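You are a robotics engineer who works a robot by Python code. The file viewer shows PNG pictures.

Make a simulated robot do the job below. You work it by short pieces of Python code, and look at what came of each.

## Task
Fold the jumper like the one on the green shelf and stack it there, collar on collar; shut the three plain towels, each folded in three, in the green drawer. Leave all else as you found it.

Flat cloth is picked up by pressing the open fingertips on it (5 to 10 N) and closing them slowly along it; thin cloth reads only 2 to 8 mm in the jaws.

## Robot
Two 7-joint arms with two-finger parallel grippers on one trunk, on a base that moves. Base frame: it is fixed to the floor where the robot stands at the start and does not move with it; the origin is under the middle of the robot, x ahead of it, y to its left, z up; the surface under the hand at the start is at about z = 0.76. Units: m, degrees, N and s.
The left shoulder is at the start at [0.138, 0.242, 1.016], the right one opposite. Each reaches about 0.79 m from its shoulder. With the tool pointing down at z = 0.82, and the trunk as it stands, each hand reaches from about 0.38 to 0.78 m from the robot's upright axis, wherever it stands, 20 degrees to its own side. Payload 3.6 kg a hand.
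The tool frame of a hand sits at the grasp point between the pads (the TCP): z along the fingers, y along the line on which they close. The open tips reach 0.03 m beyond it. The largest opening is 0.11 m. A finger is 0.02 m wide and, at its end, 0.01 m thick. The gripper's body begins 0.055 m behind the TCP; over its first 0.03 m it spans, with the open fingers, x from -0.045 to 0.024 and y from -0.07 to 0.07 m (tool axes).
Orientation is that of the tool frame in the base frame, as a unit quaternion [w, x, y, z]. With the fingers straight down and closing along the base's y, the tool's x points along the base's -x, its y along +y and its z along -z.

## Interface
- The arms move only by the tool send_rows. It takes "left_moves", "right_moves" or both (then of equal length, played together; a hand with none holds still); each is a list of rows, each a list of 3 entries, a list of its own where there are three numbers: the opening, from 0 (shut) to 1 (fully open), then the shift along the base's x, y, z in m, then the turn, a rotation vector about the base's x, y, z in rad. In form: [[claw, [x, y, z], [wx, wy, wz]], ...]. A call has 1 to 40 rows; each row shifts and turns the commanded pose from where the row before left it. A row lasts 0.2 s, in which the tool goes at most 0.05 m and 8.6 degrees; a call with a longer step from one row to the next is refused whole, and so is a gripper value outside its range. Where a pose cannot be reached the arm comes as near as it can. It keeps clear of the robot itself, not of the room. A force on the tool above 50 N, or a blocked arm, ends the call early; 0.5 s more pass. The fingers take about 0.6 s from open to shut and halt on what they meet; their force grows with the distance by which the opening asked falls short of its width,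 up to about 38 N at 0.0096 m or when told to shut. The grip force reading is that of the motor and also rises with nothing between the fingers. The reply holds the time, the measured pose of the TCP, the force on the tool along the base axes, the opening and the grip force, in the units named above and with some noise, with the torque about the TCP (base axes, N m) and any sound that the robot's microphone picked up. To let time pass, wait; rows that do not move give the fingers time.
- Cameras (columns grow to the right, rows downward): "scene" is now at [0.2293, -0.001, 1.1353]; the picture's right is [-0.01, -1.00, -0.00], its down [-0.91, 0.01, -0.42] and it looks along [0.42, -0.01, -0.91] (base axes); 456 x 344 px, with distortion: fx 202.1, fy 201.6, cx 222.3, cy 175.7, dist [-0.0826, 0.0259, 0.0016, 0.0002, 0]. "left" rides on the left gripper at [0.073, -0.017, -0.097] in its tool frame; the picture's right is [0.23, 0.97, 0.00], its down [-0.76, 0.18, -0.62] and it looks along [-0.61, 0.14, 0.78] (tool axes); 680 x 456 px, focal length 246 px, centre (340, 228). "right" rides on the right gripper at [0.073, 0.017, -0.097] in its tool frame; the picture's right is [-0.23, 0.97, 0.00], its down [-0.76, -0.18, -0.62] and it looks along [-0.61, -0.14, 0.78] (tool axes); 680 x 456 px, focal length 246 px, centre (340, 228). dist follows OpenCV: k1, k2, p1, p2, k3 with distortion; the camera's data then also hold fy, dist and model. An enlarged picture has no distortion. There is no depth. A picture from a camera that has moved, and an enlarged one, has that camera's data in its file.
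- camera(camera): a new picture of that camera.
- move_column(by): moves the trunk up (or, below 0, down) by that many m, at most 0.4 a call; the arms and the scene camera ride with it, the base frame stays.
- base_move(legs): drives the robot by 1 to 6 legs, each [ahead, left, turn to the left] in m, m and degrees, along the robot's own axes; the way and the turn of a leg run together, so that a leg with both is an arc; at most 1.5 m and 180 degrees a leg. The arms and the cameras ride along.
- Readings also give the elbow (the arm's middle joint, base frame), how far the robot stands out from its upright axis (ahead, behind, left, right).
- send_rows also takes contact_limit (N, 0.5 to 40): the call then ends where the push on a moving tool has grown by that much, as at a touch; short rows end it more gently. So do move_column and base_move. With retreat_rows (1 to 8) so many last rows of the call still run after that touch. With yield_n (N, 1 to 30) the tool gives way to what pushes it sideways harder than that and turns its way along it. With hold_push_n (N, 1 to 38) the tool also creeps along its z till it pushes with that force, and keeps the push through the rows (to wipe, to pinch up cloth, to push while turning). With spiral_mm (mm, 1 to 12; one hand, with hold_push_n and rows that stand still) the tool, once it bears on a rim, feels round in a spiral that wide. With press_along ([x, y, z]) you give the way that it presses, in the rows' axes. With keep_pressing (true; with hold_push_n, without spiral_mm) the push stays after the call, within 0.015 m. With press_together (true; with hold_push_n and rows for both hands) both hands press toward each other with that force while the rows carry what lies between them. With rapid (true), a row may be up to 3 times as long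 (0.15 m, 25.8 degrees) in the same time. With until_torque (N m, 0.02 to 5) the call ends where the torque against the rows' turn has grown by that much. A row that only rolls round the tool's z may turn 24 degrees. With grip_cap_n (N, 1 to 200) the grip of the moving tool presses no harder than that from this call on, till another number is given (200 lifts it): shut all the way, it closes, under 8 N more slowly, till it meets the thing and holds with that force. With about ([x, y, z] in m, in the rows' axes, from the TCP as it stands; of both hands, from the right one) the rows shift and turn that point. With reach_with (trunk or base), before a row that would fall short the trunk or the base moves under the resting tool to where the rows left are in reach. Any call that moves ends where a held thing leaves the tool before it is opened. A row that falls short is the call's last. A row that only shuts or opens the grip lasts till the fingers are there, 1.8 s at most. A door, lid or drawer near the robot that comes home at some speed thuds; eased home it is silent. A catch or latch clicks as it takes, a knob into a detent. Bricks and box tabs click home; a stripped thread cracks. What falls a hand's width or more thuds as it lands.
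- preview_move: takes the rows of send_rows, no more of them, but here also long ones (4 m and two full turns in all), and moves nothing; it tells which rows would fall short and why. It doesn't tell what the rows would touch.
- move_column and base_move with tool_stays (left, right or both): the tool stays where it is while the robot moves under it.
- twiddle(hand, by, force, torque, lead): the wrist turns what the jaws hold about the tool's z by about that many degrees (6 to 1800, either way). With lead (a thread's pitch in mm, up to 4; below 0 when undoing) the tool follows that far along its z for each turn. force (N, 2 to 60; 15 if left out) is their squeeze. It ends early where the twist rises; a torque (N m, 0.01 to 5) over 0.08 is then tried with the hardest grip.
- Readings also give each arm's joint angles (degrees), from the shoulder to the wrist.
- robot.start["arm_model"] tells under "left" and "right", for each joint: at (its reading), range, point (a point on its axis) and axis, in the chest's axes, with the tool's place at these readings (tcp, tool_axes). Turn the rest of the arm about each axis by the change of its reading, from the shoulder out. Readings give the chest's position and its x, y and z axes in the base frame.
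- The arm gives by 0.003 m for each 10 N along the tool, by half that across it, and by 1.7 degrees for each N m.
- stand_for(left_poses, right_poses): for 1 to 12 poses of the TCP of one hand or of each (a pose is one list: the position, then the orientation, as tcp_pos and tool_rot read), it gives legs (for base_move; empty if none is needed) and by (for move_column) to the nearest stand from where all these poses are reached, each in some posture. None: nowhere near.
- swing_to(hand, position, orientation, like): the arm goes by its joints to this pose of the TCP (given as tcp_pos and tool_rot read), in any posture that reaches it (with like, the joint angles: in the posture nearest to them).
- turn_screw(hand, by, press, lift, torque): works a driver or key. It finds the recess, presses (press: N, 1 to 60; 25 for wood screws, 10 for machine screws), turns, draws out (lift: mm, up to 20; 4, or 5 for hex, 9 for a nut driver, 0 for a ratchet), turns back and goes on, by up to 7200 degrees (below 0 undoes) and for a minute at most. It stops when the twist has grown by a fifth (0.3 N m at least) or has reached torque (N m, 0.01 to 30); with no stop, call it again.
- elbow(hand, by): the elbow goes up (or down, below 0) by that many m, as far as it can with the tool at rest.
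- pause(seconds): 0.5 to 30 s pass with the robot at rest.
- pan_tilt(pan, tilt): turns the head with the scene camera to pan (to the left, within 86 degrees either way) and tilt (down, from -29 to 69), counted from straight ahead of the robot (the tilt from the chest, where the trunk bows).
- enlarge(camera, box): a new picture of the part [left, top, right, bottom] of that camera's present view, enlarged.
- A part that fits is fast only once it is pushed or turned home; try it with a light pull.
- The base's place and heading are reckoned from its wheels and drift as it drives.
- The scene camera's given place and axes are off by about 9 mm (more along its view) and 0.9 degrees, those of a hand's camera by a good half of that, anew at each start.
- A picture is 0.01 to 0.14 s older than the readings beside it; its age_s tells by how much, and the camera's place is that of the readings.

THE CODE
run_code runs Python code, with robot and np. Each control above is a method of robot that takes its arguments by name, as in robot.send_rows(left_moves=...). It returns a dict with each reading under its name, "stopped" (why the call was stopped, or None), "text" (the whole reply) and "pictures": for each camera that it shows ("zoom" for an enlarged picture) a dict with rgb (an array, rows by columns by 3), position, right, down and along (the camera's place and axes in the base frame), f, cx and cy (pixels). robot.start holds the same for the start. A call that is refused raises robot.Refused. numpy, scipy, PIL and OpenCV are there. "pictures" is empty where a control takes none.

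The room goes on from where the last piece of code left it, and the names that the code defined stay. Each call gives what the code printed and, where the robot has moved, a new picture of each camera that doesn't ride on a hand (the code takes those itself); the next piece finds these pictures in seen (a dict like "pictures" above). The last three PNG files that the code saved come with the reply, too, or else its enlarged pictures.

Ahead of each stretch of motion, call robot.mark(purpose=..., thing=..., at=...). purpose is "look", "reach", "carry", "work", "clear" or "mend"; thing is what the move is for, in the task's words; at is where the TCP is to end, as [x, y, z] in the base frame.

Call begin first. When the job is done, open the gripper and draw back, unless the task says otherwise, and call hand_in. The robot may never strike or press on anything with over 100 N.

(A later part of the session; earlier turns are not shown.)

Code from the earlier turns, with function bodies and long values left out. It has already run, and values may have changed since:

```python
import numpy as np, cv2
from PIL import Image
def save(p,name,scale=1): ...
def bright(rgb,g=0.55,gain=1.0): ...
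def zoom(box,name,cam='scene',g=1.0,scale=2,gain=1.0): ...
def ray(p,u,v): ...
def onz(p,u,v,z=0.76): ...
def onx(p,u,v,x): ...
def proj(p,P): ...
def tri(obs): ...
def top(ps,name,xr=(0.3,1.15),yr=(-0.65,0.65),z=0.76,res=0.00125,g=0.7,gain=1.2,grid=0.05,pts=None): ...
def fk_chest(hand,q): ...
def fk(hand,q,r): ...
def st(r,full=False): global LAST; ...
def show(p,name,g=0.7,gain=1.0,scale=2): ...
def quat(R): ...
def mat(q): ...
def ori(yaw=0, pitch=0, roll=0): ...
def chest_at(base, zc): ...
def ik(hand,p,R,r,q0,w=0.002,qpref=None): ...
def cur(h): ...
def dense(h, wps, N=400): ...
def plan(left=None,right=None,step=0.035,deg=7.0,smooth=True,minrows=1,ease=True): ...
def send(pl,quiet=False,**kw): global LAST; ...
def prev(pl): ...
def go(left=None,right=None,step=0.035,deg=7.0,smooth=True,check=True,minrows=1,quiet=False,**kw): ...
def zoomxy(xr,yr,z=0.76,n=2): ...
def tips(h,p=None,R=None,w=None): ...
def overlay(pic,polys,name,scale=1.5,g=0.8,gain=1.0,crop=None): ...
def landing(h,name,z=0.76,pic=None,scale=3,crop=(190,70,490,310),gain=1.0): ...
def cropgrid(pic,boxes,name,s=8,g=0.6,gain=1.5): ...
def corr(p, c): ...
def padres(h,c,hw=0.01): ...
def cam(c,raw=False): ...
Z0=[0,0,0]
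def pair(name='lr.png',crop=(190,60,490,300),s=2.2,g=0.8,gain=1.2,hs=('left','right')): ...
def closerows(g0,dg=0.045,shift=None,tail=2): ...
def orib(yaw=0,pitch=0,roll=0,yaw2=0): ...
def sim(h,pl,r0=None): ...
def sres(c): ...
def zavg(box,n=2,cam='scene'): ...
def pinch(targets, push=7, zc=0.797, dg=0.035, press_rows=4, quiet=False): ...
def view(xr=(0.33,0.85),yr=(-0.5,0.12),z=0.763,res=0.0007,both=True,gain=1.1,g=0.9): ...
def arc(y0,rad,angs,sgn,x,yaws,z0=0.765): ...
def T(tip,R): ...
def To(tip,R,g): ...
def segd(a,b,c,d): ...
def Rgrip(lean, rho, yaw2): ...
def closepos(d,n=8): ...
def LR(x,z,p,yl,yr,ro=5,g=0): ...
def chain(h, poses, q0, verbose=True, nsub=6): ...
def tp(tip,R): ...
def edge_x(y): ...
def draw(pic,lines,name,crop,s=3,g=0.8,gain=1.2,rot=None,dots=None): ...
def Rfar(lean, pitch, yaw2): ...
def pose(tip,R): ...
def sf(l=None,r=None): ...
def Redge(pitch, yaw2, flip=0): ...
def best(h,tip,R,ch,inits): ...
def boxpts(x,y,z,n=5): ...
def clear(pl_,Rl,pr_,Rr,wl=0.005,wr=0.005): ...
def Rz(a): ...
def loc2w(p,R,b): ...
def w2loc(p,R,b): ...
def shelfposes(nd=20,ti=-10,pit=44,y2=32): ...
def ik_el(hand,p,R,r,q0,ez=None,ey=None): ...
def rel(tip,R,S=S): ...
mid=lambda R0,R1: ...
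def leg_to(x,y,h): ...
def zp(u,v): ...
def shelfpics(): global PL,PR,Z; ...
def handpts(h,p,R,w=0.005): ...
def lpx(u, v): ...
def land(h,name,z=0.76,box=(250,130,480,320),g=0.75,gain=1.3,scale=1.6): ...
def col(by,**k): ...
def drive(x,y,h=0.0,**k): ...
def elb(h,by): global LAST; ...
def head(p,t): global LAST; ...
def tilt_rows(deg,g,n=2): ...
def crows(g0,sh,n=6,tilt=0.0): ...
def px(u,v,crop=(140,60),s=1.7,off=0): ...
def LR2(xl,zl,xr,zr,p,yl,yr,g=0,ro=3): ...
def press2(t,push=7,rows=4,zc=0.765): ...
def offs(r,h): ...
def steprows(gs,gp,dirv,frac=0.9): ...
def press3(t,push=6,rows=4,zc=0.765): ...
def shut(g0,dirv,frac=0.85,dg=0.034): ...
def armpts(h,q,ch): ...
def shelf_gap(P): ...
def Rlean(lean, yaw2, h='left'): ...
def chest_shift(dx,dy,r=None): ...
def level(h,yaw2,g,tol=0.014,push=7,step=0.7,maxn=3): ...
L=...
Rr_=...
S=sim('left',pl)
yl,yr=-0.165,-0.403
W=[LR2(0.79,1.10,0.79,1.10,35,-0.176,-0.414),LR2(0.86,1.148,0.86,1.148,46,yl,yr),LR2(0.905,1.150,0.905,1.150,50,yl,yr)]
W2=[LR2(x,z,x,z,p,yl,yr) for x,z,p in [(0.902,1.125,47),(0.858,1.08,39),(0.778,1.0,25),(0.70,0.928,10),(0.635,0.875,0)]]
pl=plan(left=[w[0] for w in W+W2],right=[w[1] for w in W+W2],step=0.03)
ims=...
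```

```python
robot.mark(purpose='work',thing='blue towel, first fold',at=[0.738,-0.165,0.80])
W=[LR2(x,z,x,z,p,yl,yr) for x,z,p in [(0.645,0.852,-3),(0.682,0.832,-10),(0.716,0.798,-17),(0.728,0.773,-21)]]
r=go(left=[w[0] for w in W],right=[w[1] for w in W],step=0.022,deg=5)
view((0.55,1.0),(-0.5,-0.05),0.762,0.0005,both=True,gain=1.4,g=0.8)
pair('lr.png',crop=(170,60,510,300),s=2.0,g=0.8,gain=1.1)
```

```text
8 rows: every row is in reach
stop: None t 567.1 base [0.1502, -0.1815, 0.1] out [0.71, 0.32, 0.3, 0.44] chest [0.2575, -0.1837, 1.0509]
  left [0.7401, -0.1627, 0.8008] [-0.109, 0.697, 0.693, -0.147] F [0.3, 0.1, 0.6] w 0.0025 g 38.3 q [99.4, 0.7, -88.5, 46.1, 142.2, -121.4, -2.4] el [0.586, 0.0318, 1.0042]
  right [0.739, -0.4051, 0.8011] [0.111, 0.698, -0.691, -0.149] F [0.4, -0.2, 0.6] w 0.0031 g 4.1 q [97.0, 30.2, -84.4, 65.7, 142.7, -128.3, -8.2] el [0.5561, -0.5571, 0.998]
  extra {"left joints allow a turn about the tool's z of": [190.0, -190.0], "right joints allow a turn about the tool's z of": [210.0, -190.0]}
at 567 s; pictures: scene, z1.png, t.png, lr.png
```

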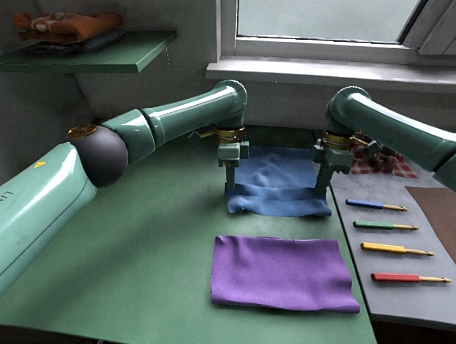

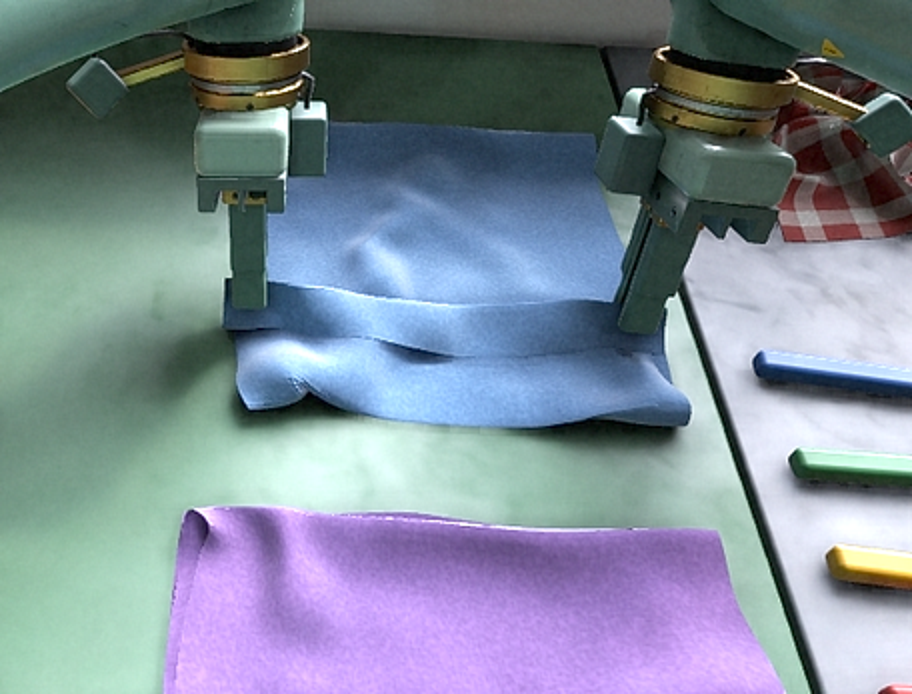

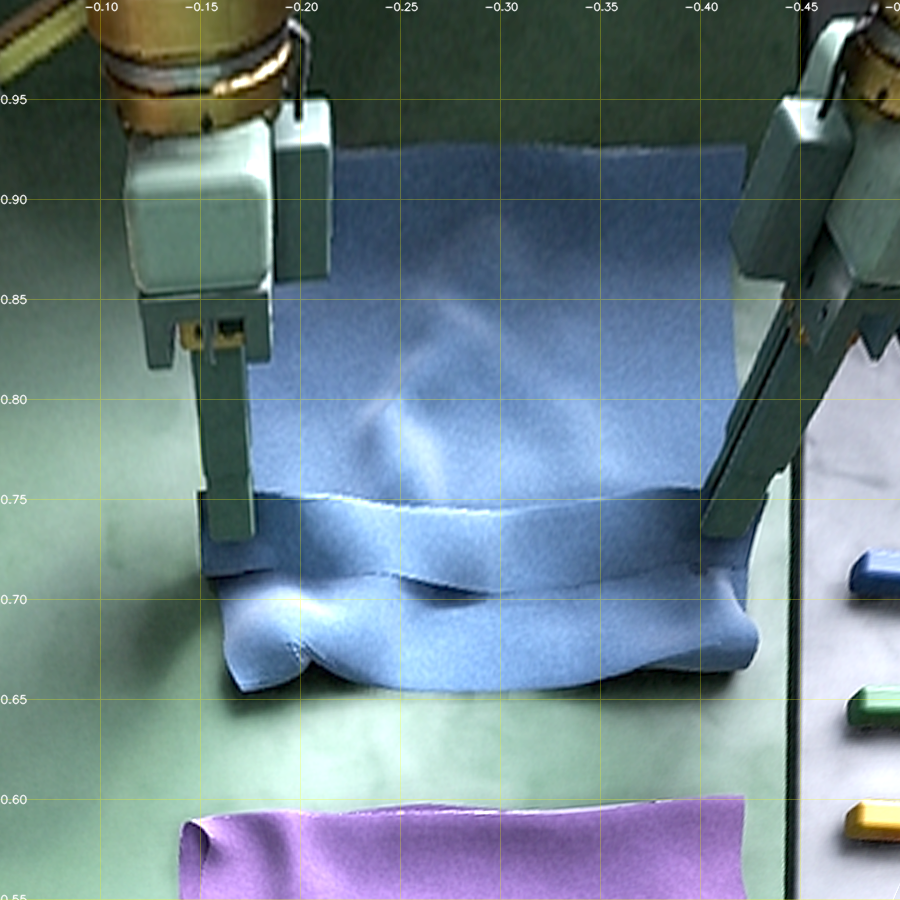

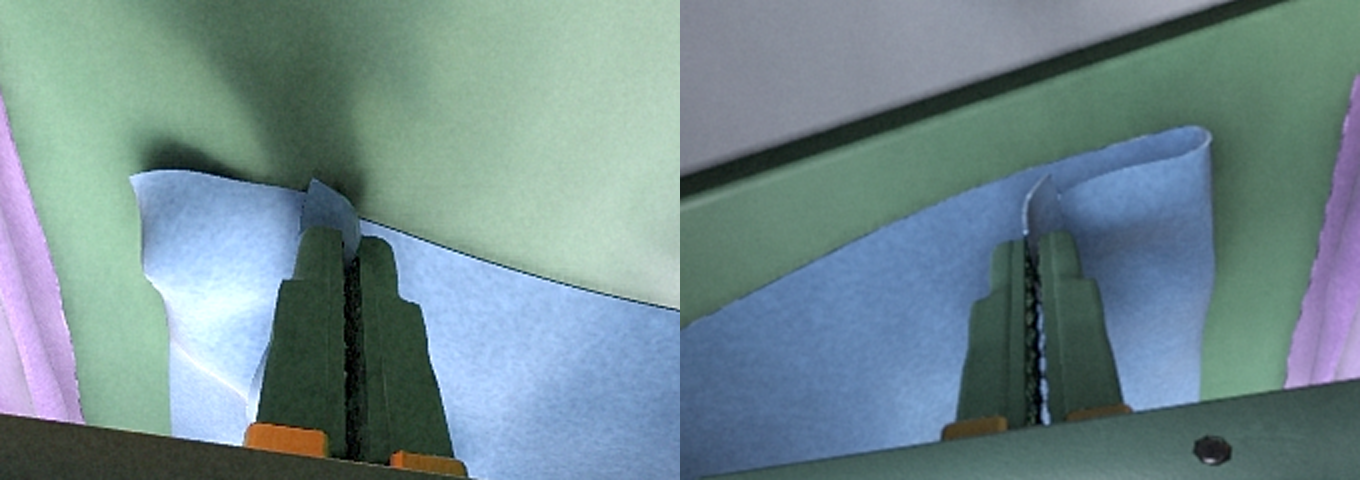

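```python
robot.mark(purpose='clear',thing='blue towel',at=[0.74,-0.165,0.855])
r=send({'left_moves':[[0.2,Z0,Z0]]*2,'right_moves':[[0.2,Z0,Z0]]*2},quiet=True)
W=[LR2(x,z,x,z,p,yl,yr,g=0.2) for x,z,p in [(0.748,0.775,-19),(0.760,0.788,-14),(0.752,0.825,-2)]]
r=go(left=[w[0] for w in W],right=[w[1] for w in W],step=0.018,deg=5)
view((0.55,1.0),(-0.5,-0.05),0.762,0.0005,both=False,gain=1.4,g=0.8)
pair('lr.png',crop=(170,60,510,300),s=2.0,g=0.8,gain=1.1)
Zg=zoomxy((0.75,1.08),(0.12,0.45),n=4); top([cam('scene'),Zg],'g.png',xr=(0.72,1.08),yr=(0.1,0.46),res=0.0005,z=0.762,g=0.7,gain=2.0)
```

```text
6 rows: every row is in reach
stop: None t 569.5 base [0.1502, -0.1815, 0.1] out [0.66, 0.32, 0.33, 0.49] chest [0.2575, -0.1837, 1.0509]
  left [0.753, -0.1632, 0.8549] [0.006, 0.708, 0.705, -0.028] F [0.2, 0.0, -0.4] w 0.0224 g 0.0 q [105.8, 9.5, -87.8, 69.4, 126.2, -109.2, 4.8] el [0.5888, 0.0808, 1.039]
  right [0.7527, -0.4044, 0.8555] [-0.006, 0.707, -0.707, -0.031] F [0.6, 0.1, 0.3] w 0.0221 g 0.0 q [99.7, 38.4, -78.4, 84.6, 126.6, -117.7, -5.0] el [0.5361, -0.597, 1.017]
  extra {"left joints allow a turn about the tool's z of": [200.0, -200.0], "right joints allow a turn about the tool's z of": [210.0, -190.0]}
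at 570 s; pictures: scene, t.png, lr.png, g.png
```

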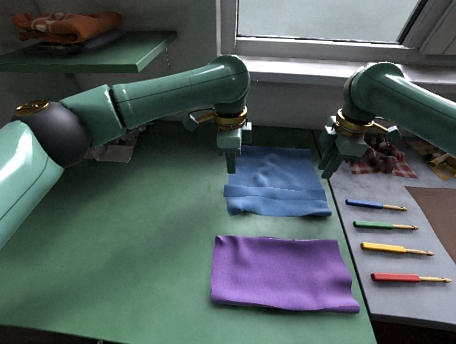

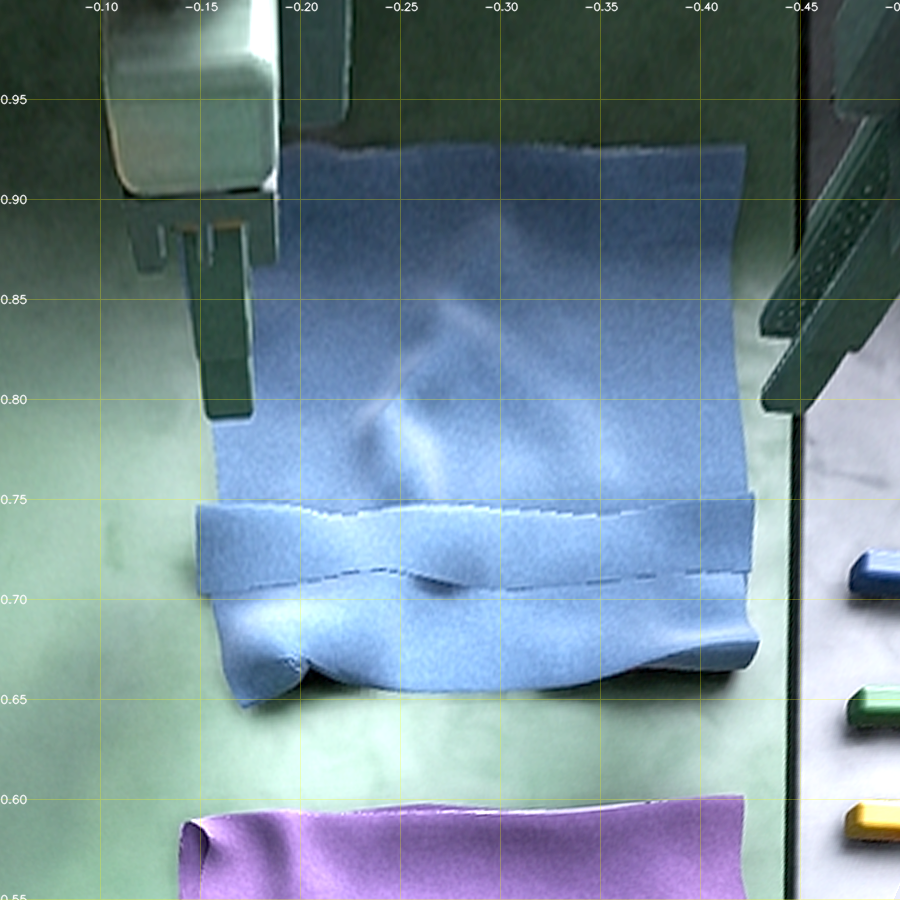

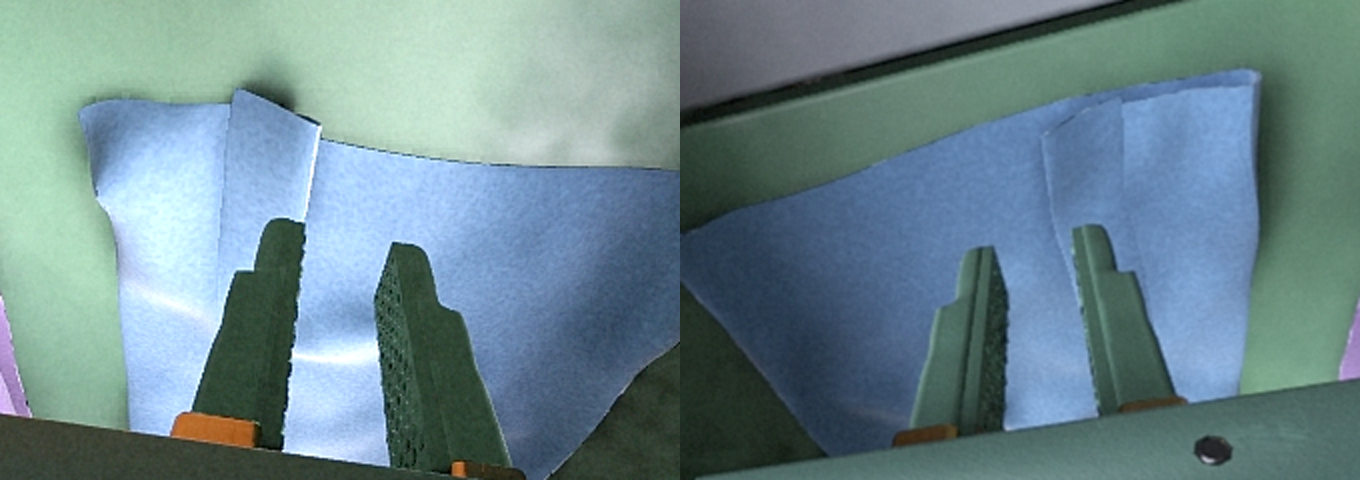

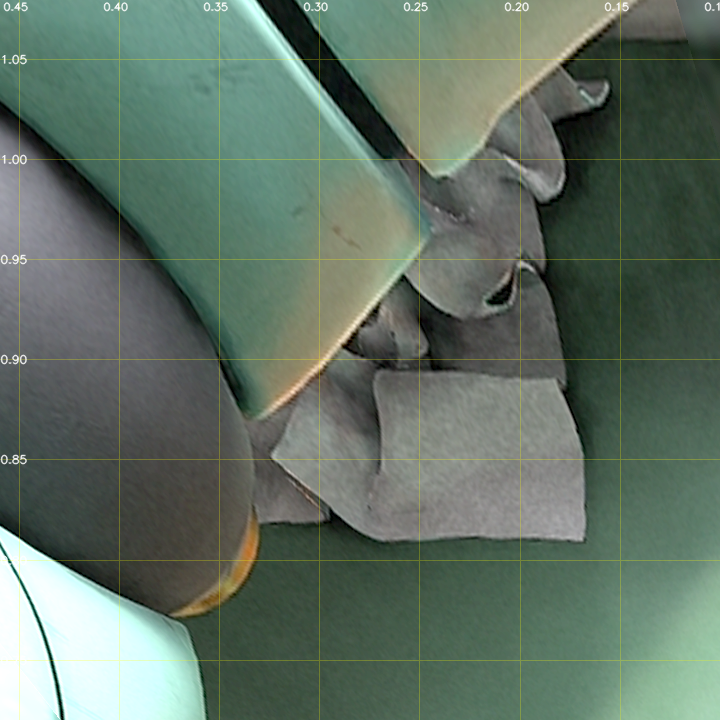

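```python
robot.mark(purpose='reach',thing='grey towel, right near corner',at=[0.824,0.19,0.793])
Rg=orib(-90,27,0)
L=[To([0.748,-0.03,0.825],orib(-90,14,-2),0.12),To([0.785,0.13,0.805],Rg,0.03),To([0.838,0.19,0.776],Rg,0.0)]
pl=plan(left=L,step=0.04)
S=sim('left',pl); G=[round(float(shelf_gap(armpts('left',q,LAST))),3) for q,e,pts in S]; print(G, [round(float(pts[3][1]),2) for q,e,pts in S])
if prev(pl) and min(G)>0.02:
    r=send(pl)
    pl_=cam('left'); show(pl_,'l.png',0.7,1.3,1.5)
    top([pl_],'t.png',xr=(0.76,0.96),yr=(0.12,0.32),res=0.00025,z=0.761,g=0.8,gain=1.3,grid=0.02)
```

```text
[0.076, 0.068, 0.063, 0.053, 0.051, 0.056, 0.059, 0.062, 0.055, 0.038, 0.028] [0.1, 0.15, 0.19, 0.22, 0.25, 0.28, 0.29, 0.31, 0.31, 0.3, 0.3]
11 rows: every row is in reach
stop: None t 572.2 base [0.1502, -0.1815, 0.1] out [0.7, 0.32, 0.55, 0.49] chest [0.2575, -0.1836, 1.0509]
  left [0.824, 0.1896, 0.8027] [0.165, 0.689, 0.687, 0.161] F [-0.2, -0.5, 0.0] w 0.0 g 29.6 q [89.5, 55.3, -76.9, 83.8, 88.4, -75.3, -38.2] el [0.47, 0.2981, 0.9911]
  right [0.7529, -0.4044, 0.8553] [-0.005, 0.708, -0.706, -0.032] F [0.0, 0.0, 0.4] w 0.0221 g 0.1 q [99.7, 38.3, -78.4, 84.4, 126.8, -117.8, -5.0] el [0.5371, -0.5971, 1.017]
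  extra {"left joints allow a turn about the tool's z of": [130.0, -210.0]}
at 572 s; pictures: scene, l.png, t.png
```

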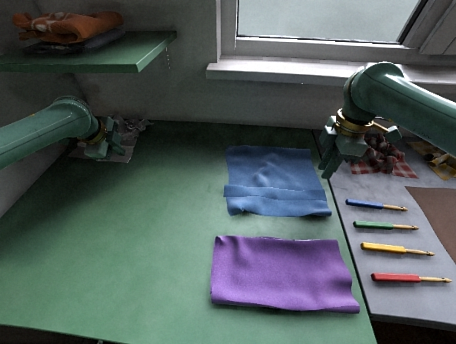

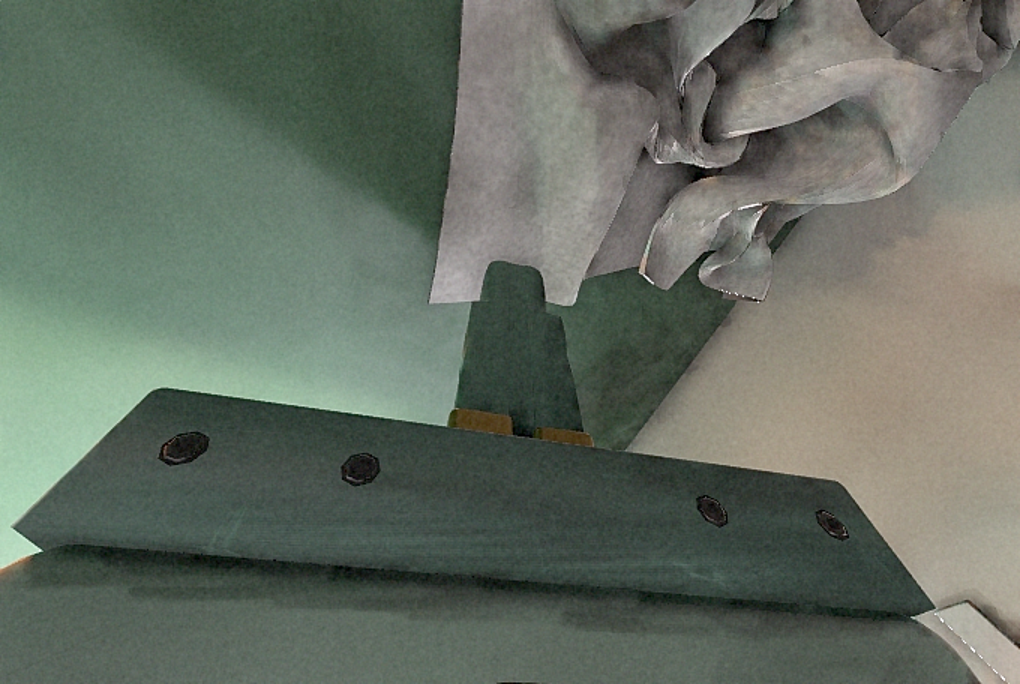

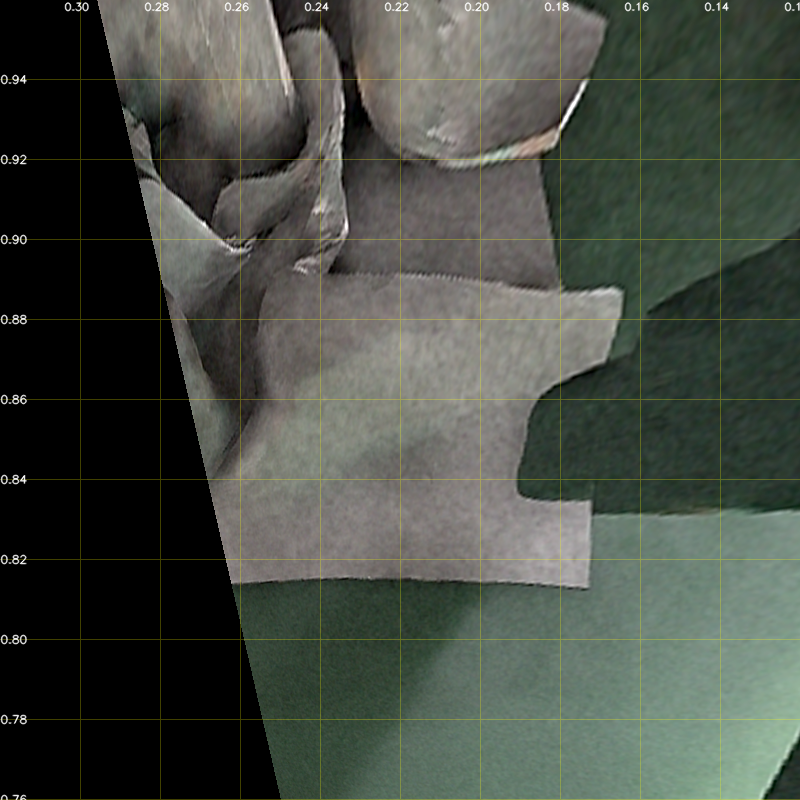

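```python
r=go(left=[To([0.839,0.192,0.767],Rg,0.0)],check=False,quiet=True)
try:
    r=send({'left_moves':[[0.0,Z0,Z0]]*3},hold_push_n=5,press_along=[0,0,-1],quiet=True); PA=dict(press_along=[0,0,-1])
except robot.Refused as e:
    print('refused',e); PA={}; r=send({'left_moves':[[0.0,Z0,Z0]]*3},hold_push_n=5,quiet=True)
print(r['left_tcp_pos'],r['left_wrist_force'])
robot.mark(purpose='carry',thing='grey towel, slid out from under the shelf',at=[0.70,-0.07,0.792])
d=np.array([-0.6,-0.8,0])
rows=[[0.0,list(map(float,d*s)),Z0] for s in (0.006,0.012,0.016,0.016,0.016,0.016,0.014)]
r=send({'left_moves':rows},hold_push_n=5,keep_pressing=True,**PA)
show(cam('left'),'l.png',0.7,1.3,1.5)
```

```text
[0.8256, 0.1922, 0.7874] [-0.4, -0.2, 1.2]
stop: None t 575.6 base [0.1502, -0.1815, 0.1] out [0.66, 0.32, 0.56, 0.49] chest [0.2571, -0.1838, 1.0509]
  left [0.7686, 0.1163, 0.7871] [0.163, 0.686, 0.689, 0.167] F [0.9, 1.1, 5.3] w 0.0 g 30.1 q [86.8, 56.4, -79.5, 103.1, 79.8, -81.0, -15.7] el [0.462, 0.3021, 0.9821]
  right [0.7525, -0.4044, 0.8554] [-0.005, 0.708, -0.706, -0.032] F [0.1, 0.1, 0.4] w 0.0221 g 0.0 q [99.7, 38.3, -78.5, 84.4, 126.8, -117.8, -5.1] el [0.5371, -0.5971, 1.017]
  extra {'left_still pressing with': 5, "left joints allow a turn about the tool's z of": [150.0, -190.0]}
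at 576 s; pictures: scene, l.png
```

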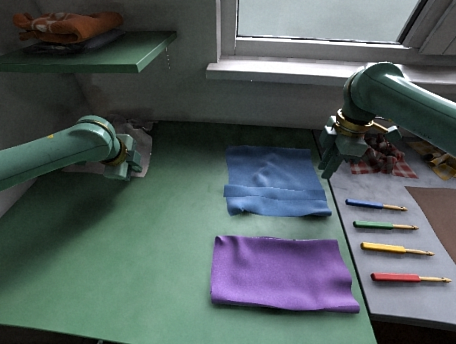

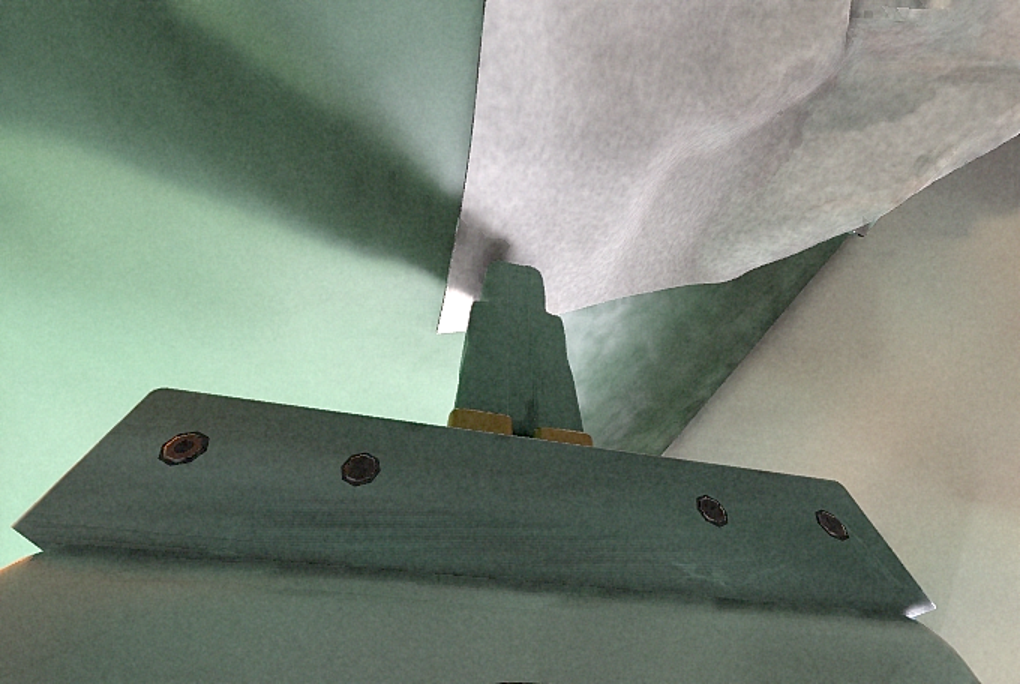

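```python
p,R,_=cur('left'); tip=p+0.03*R[:,2]; z=tip[2]
pl=plan(left=[T([0.762,0.03,z],R),T([0.725,-0.05,z],R),T([0.66,-0.088,z],R)],step=0.019)
for row in pl['left_moves']: row[1][2]=0.0; row[2]=Z0
S=sim('left',pl); print([round(float(pts[3][1]),2) for q,e,pts in S])
if prev(pl):
    r=send(pl,hold_push_n=5,keep_pressing=True,**PA)
    show(cam('left'),'l.png',0.7,1.3,1.5)
```

```text
[0.3, 0.29, 0.28, 0.28, 0.27, 0.26, 0.25, 0.24, 0.23, 0.22, 0.22, 0.21, 0.21, 0.2, 0.2]
15 rows: every row is in reach
stop: None t 579.2 base [0.1502, -0.1815, 0.1] out [0.66, 0.32, 0.44, 0.49] chest [0.2573, -0.1837, 1.0509]
  left [0.6464, -0.0893, 0.7877] [0.164, 0.686, 0.689, 0.168] F [1.9, 0.3, 6.0] w 0.0 g 28.8 q [89.9, 32.0, -90.1, 124.5, 82.4, -112.5, 38.8] el [0.5439, 0.198, 0.9622]
  right [0.7527, -0.4045, 0.8554] [-0.005, 0.708, -0.706, -0.032] F [0.3, 0.0, 0.4] w 0.0221 g 0.0 q [99.7, 38.3, -78.4, 84.4, 126.8, -117.8, -5.1] el [0.5371, -0.5971, 1.017]
  extra {'left_still pressing with': 5, "left joints allow a turn about the tool's z of": [210.0, -130.0]}
at 579 s; pictures: scene, l.png
```

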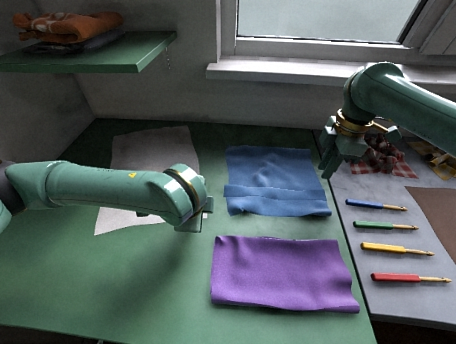

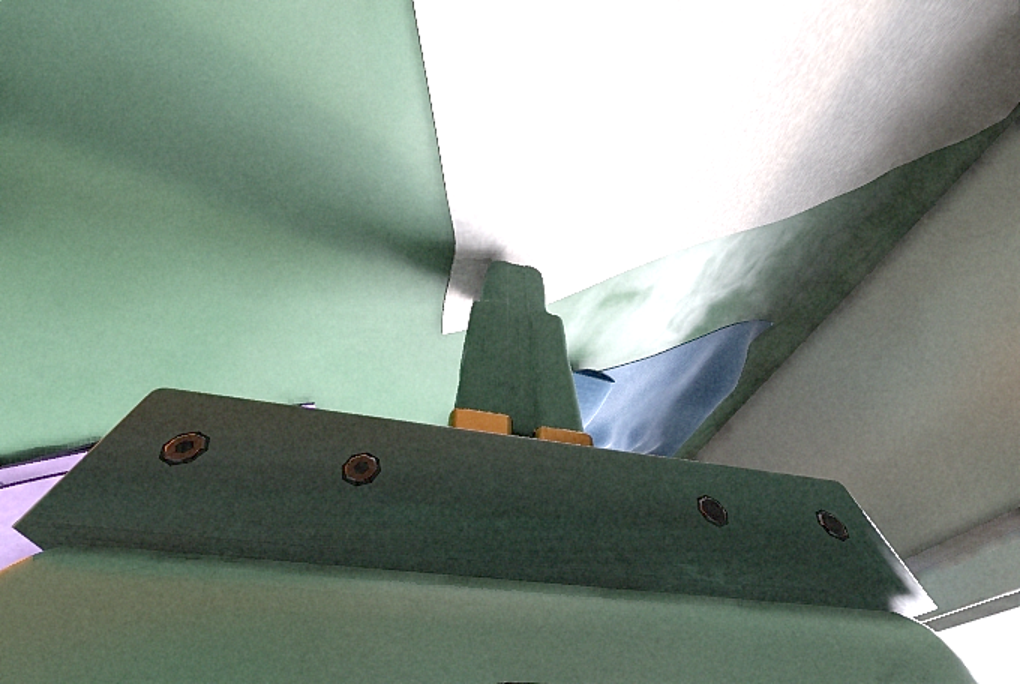

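```python
view((0.5,1.08),(-0.2,0.32),0.761,0.0006,both=False,gain=1.5,g=0.8)
pl_=cam('left'); top([pl_],'l.png',xr=(0.56,0.80),yr=(-0.15,0.09),res=0.0003,z=0.761,g=1.0,gain=0.9,grid=0.02)
```

```text
at 579 s; pictures: t.png, l.png
```

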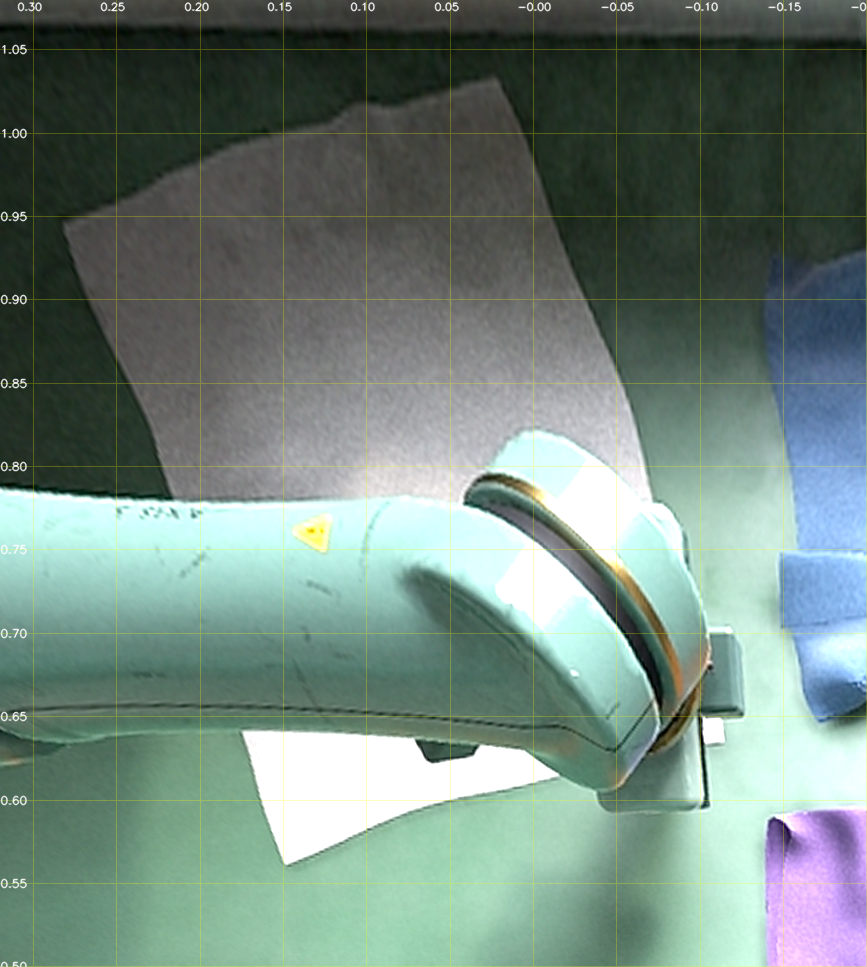

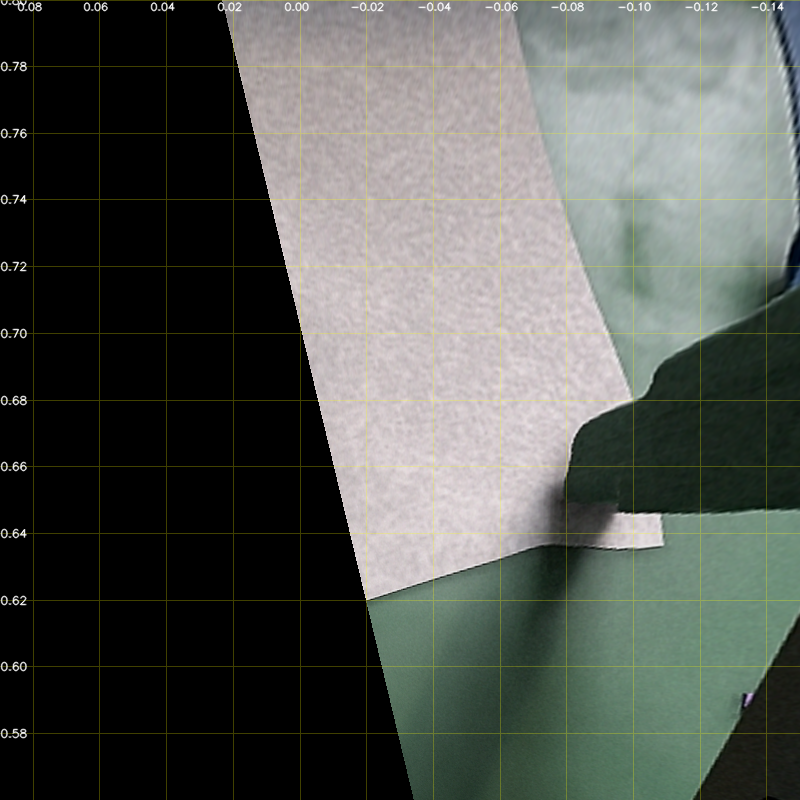

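```python
robot.mark(purpose='reach',thing='grey towel, near corners',at=[0.597,0.142,0.788])
Rl=orib(-90,-0.4,0,18); Rr=orib(90,-0.2,0,15)
L=[To([0.657,-0.086,0.785],orib(-90,24,0),0.02),To([0.63,0.02,0.82],orib(-90,12,0,8),0.2),To([0.60,0.125,0.812],Rl,0.40),To([0.597,0.142,0.79],Rl,0.43)]
Rw=[To([0.75,-0.395,0.827],orib(90,-2,3),0.21),To([0.71,-0.26,0.832],orib(90,-1,1,7),0.3),To([0.666,-0.103,0.815],Rr,0.41),To([0.662,-0.0835,0.79],Rr,0.43)]
pl=plan(left=L,right=Rw,step=0.04)
S=sim('left',pl); print([round(float(pts[3][1]),2) for q,e,pts in S], S[-1][0].round())
if prev(pl) and max(pts[3][1] for q,e,pts in S)<0.345:
    r=send(pl)
    top([cam('left')],'l.png',xr=(0.52,0.68),yr=(0.06,0.22),res=0.00025,z=0.761,g=1.0,gain=0.9,grid=0.01)
    top([cam('right')],'r.png',xr=(0.59,0.75),yr=(-0.15,0.01),res=0.00025,z=0.761,g=1.0,gain=0.9,grid=0.01)
```

```text
[0.2, 0.21, 0.24, 0.26, 0.28, 0.3, 0.32, 0.33, 0.34, 0.34, 0.35] [  94.   73.  -82.  124.  119. -107.   13.]
11 rows: every row is in reach
at 579 s; pictures: scene
```

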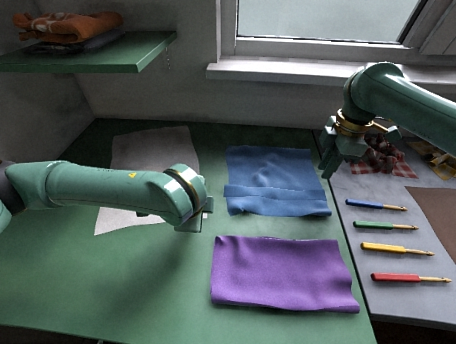

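```python
r=go(left=[To([0.66,-0.086,0.785],orib(-90,24,0),0.02),To([0.675,-0.04,0.82],orib(-90,12,0,0),0.2)],step=0.025,check=False,quiet=True)
r=drive(0.045,-0.165,14)
L=[To([0.585,0.132,0.806],Rl,0.40),To([0.597,0.142,0.79],Rl,0.43)]
Rw=[To([0.664,-0.103,0.812],Rr,0.41),To([0.662,-0.0835,0.79],Rr,0.43)]
pl=plan(left=L,right=Rw,step=0.035)
S=sim('left',pl); print([round(float(pts[3][1]),2) for q,e,pts in S], S[-1][0].round())
if prev(pl) and max(pts[3][1] for q,e,pts in S)<0.345:
    r=send(pl)
    top([cam('left')],'l.png',xr=(0.52,0.68),yr=(0.06,0.22),res=0.00025,z=0.761,g=1.0,gain=0.9,grid=0.01)
    top([cam('right')],'r.png',xr=(0.59,0.75),yr=(-0.15,0.01),res=0.00025,z=0.761,g=1.0,gain=0.9,grid=0.01)
```

```text
stop: None t 582.1 base [0.0433, -0.1677, 13.9] out [0.66, 0.3, 0.48, 0.48] chest [0.1466, -0.1408, 1.0513]
  left [0.5108, 0.0965, 0.8476] [0.065, 0.613, 0.784, 0.079] F [0.0, 0.0, -0.4] w 0.0216 g 0.1 q [98.9, 39.3, -82.5, 116.5, 110.4, -112.0, 22.6] el [0.316, 0.33, 1.0119]
  right [0.6803, -0.2367, 0.8558] [-0.001, 0.787, -0.615, -0.032] F [0.2, 0.0, 0.3] w 0.0221 g 0.1 q [99.7, 38.3, -78.4, 84.4, 126.8, -117.8, -5.0] el [0.517, -0.475, 1.017]
[0.33, 0.32, 0.31, 0.3, 0.29, 0.29] [  97.   29.  -80.   81.  118. -115.    2.]
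6 rows: every row is in reach
stop: None t 583.8 base [0.0437, -0.1677, 13.8] out [0.68, 0.3, 0.44, 0.36] chest [0.1477, -0.1412, 1.051]
  left [0.5985, 0.1416, 0.8195] [-0.001, 0.588, 0.809, -0.005] F [0.0, -0.1, -0.4] w 0.0456 g 0.0 q [97.0, 29.8, -80.4, 81.1, 118.7, -113.8, 2.1] el [0.3511, 0.2911, 1.0]
  right [0.6633, -0.0839, 0.8195] [0.003, 0.793, -0.609, -0.003] F [0.1, 0.0, 0.3] w 0.0459 g 0.0 q [98.7, 13.4, -82.4, 69.0, 117.8, -113.1, 0.7] el [0.532, -0.341, 1.0042]
  extra {"left joints allow a turn about the tool's z of": [190.0, -200.0], "right joints allow a turn about the tool's z of": [200.0, -190.0]}
at 584 s; pictures: scene, l.png, r.png
```

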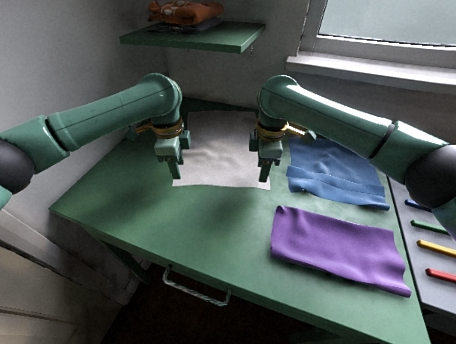

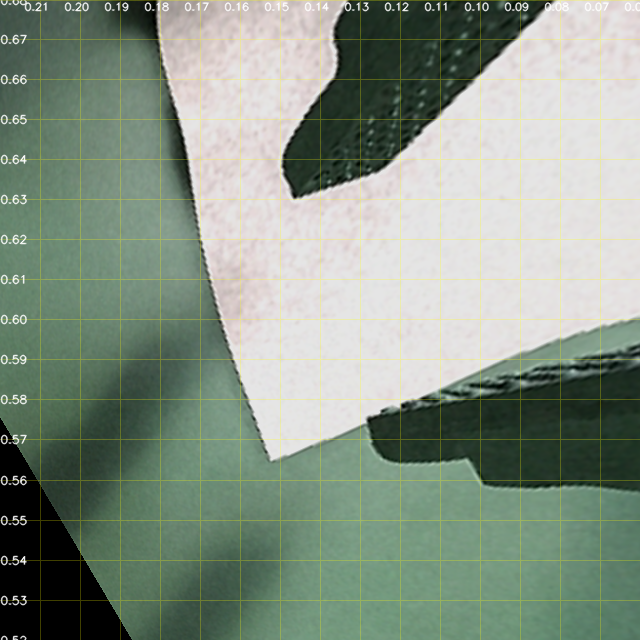

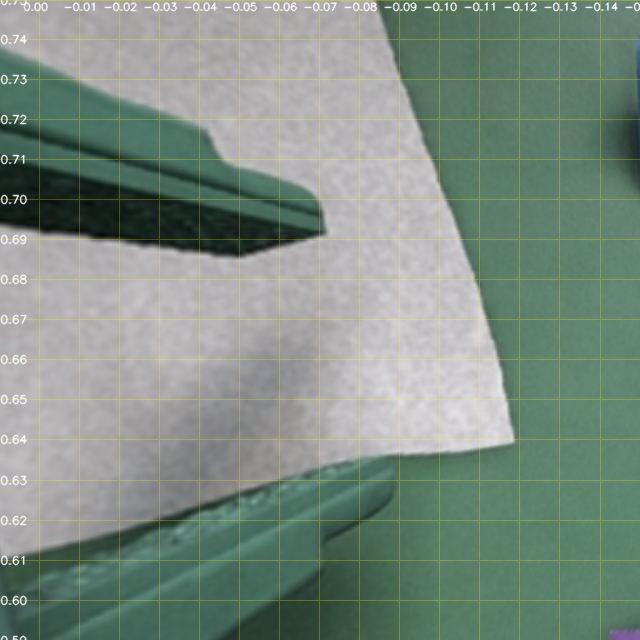

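```python
r=press3({'left':((0.601,0.145),Rl,0.43),'right':((0.6665,-0.093),Rr,0.43)},push=7)
def along(h,y2): return float(offs(LAST,h)@[np.cos(np.radians(y2)),np.sin(np.radians(y2))])
print(along('left',18),along('right',15))
pair('lr.png',crop=(230,130,450,290),s=2.8,g=0.9,gain=1.0)
```

```text
left [0.6007, 0.1447, 0.7867] [0.8, 1.2, 7.6] offset [0.002 0.006]
right [0.666, -0.0921, 0.7885] [-0.4, 1.4, 6.8] offset [-0.011 -0.009]
0.0037912700017394925 -0.01343955812454465
at 587 s; pictures: scene, lr.png
```

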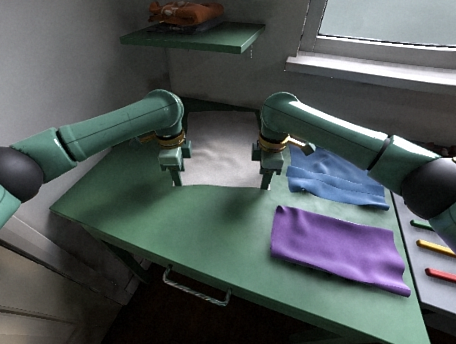

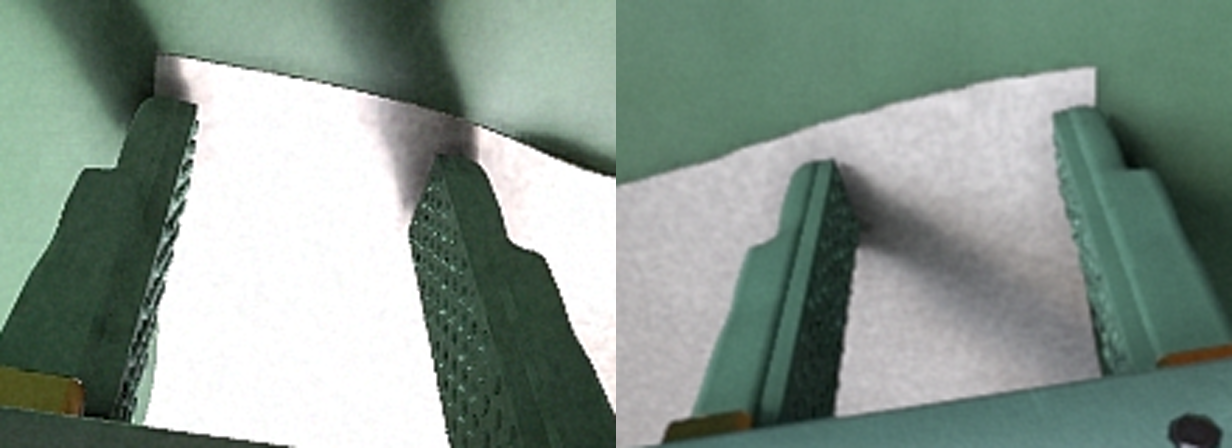

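```python
U=lambda a:[float(np.cos(np.radians(a))),float(np.sin(np.radians(a)))]
r=send({'left_moves':shut(0.43,U(18)),'right_moves':shut(0.43,U(15))},hold_push_n=7)
pair('lr.png',crop=(230,130,450,290),s=2.8,g=1.0,gain=0.9)
```

```text
stop: None t 589.4 base [0.0437, -0.1677, 13.8] out [0.7, 0.3, 0.43, 0.35] chest [0.1463, -0.1417, 1.0511]
  left [0.6161, 0.1494, 0.7872] [-0.002, 0.587, 0.81, -0.001] F [-1.7, 0.0, 7.2] w 0.0025 g 38.1 q [93.3, 26.7, -79.5, 73.3, 112.9, -110.5, -4.4] el [0.3571, 0.277, 0.981]
  right [0.6812, -0.0878, 0.7887] [-0.001, 0.794, -0.608, -0.001] F [-1.3, -1.0, 7.3] w 0.0025 g 38.0 q [95.1, 11.8, -81.3, 62.5, 112.1, -109.4, -6.3] el [0.528, -0.3329, 0.9849]
  extra {'left_mean force': [-1.72, 0.08, 7.34], 'right_mean force': [-1.19, -0.95, 7.31], "left joints allow a turn about the tool's z of": [170.0, -200.0], "right joints allow a turn about the tool's z of": [200.0, -170.0]}
at 589 s; pictures: scene, lr.png
```

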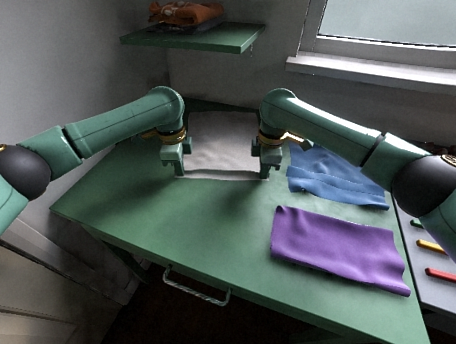

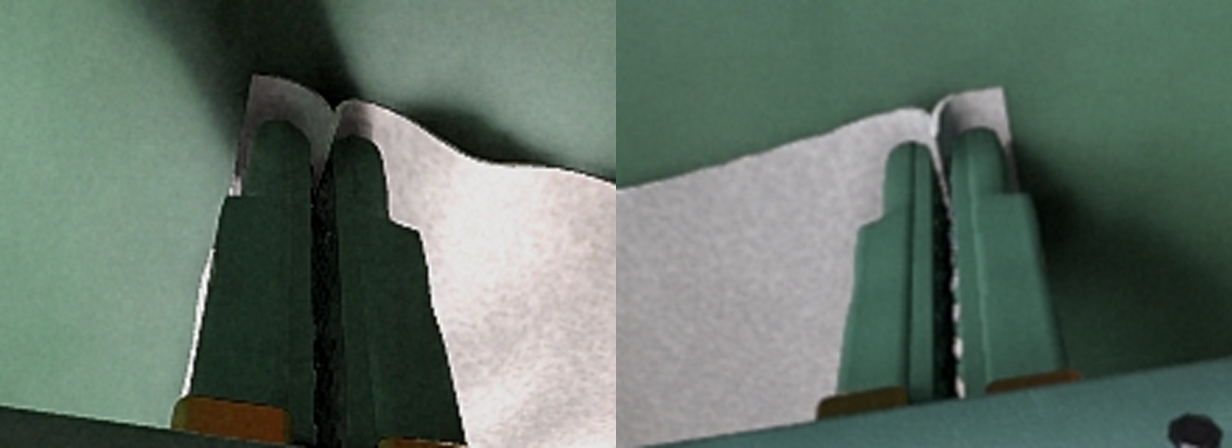

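```python
def LRa(cx,cy,z,p,a,sp=0.246,g=0,ro=3):
    n=np.array([-np.sin(np.radians(a)),np.cos(np.radians(a))])
    l=np.array([cx,cy])+n*sp/2; r_=np.array([cx,cy])-n*sp/2
    return To([l[0],l[1],z],orib(-90,p,-ro,a),g),To([r_[0],r_[1],z],orib(90,p,ro,a),g)
b0=(0.0437,-0.1677,13.8); b1=(-0.012,-0.16,12.0)
for i,h in enumerate(('left','right')):
    P=[(cur(h)[0],cur(h)[1],b0,1.051)]
    for (cx,cy,z,p,a,b) in [(0.575,0.028,0.875,0,13,b0),(0.515,0.02,0.875,0,11,b1),(0.60,0.036,0.773,-17,11,b1),(0.625,0.04,0.785,-12,11,b1)]:
        w=LRa(cx,cy,z,p,a)[i]; P.append((w[0],w[1],b,1.051))
    chain(h,P,LAST[h+'_joint angles'])
```

```text
left 0 q [  93.   27.  -79.   73.  113. -111.   -4.] err 0.000 0.0 el [0.357 0.276 0.981] wr [0.617 0.149 0.977]
left 1 q [ 106.   40.  -80.   96.  133. -120.    7.] err 0.000 0.0 el [0.316 0.331 1.047] wr [0.545 0.159 1.095]
left 2 q [ 106.   41.  -80.   99.  133. -119.    8.] err 0.000 0.0 el [0.27  0.335 1.048] wr [0.489 0.152 1.095]
left 3 q [  98.   14.  -80.   38.  134. -128.  -21.] err 0.000 0.0 el [0.35  0.212 1.001] wr [0.638 0.18  0.983]
left 4 q [ 100.   12.  -80.   34.  128. -123.  -26.] err 0.000 0.0 el [0.356 0.201 1.011] wr [0.644 0.181 1.   ]
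right 0 q [  95.   12.  -81.   63.  112. -109.   -6.] err 0.000 0.0 el [ 0.528 -0.334  0.985] wr [ 0.681 -0.088  0.979]
right 1 q [ 109.   21.  -84.   89.  131. -116.   18.] err 0.000 0.0 el [ 0.536 -0.382  1.058] wr [ 0.605 -0.103  1.095]
right 2 q [ 109.   21.  -84.   91.  131. -115.   20.] err 0.000 0.0 el [ 0.473 -0.391  1.06 ] wr [ 0.541 -0.112  1.095]
right 3 q [ 100.  -11.  -82.   12.  132. -123.  -24.] err 0.001 0.2 el [ 0.435 -0.222  1.013] wr [ 0.688 -0.084  0.983]
right 4 q [ 102.  -11.  -82.   11.  127. -118.  -27.] err 0.003 0.8 el [ 0.436 -0.222  1.022] wr [ 0.69  -0.086  1.001]
at 589 s; pictures: none, as the robot has not moved
```

```python
robot.mark(purpose='work',thing='grey towel, first fold',at=[0.53,0.135,0.90])
W=[LRa(0.643,0.029,0.785,0,15.5,ro=1),LRa(0.612,0.024,0.84,0,15,ro=2),LRa(0.562,0.016,0.872,-2,14.5)]
pl=plan(left=[w[0] for w in W],right=[w[1] for w in W],step=0.026)
S=sim('left',pl); print([round(float(pts[3][1]),3) for q,e,pts in S], S[-1][0].round())
if prev(pl) and max(pts[3][1] for q,e,pts in S)<0.348:
    r=send(pl)
    view((0.45,1.0),(-0.2,0.32),0.761,0.0006,both=True,gain=1.2,g=0.8)
    ims=[bright(cam(h)['rgb'],0.9,1.0) for h in ('left','right')]; Image.fromarray(np.hstack(ims)).save('lr.png')
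```

```text
[0.28, 0.288, 0.297, 0.307, 0.316, 0.326, 0.331] [ 107.   40.  -82.   99.  135. -119.   11.]
7 rows: every row is in reach
stop: None t 591.3 base [0.0437, -0.1677, 13.8] out [0.61, 0.3, 0.49, 0.4] chest [0.1478, -0.1411, 1.0507]
  left [0.5324, 0.1374, 0.8992] [0.008, 0.612, 0.79, -0.028] F [0.4, -0.1, -0.2] w 0.0025 g 37.5 q [106.8, 39.9, -81.5, 99.6, 134.6, -119.4, 11.4] el [0.3161, 0.332, 1.0481]
  right [0.5946, -0.1045, 0.8991] [-0.001, 0.789, -0.614, -0.029] F [0.2, 0.7, 0.4] w 0.0025 g 38.2 q [108.1, 22.7, -83.4, 91.2, 133.2, -117.1, 17.6] el [0.5359, -0.3908, 1.0538]
  extra {"left joints allow a turn about the tool's z of": [210.0, -200.0], "right joints allow a turn about the tool's z of": [200.0, -220.0]}
at 591 s; pictures: scene, z1.png, t.png, lr.png
```

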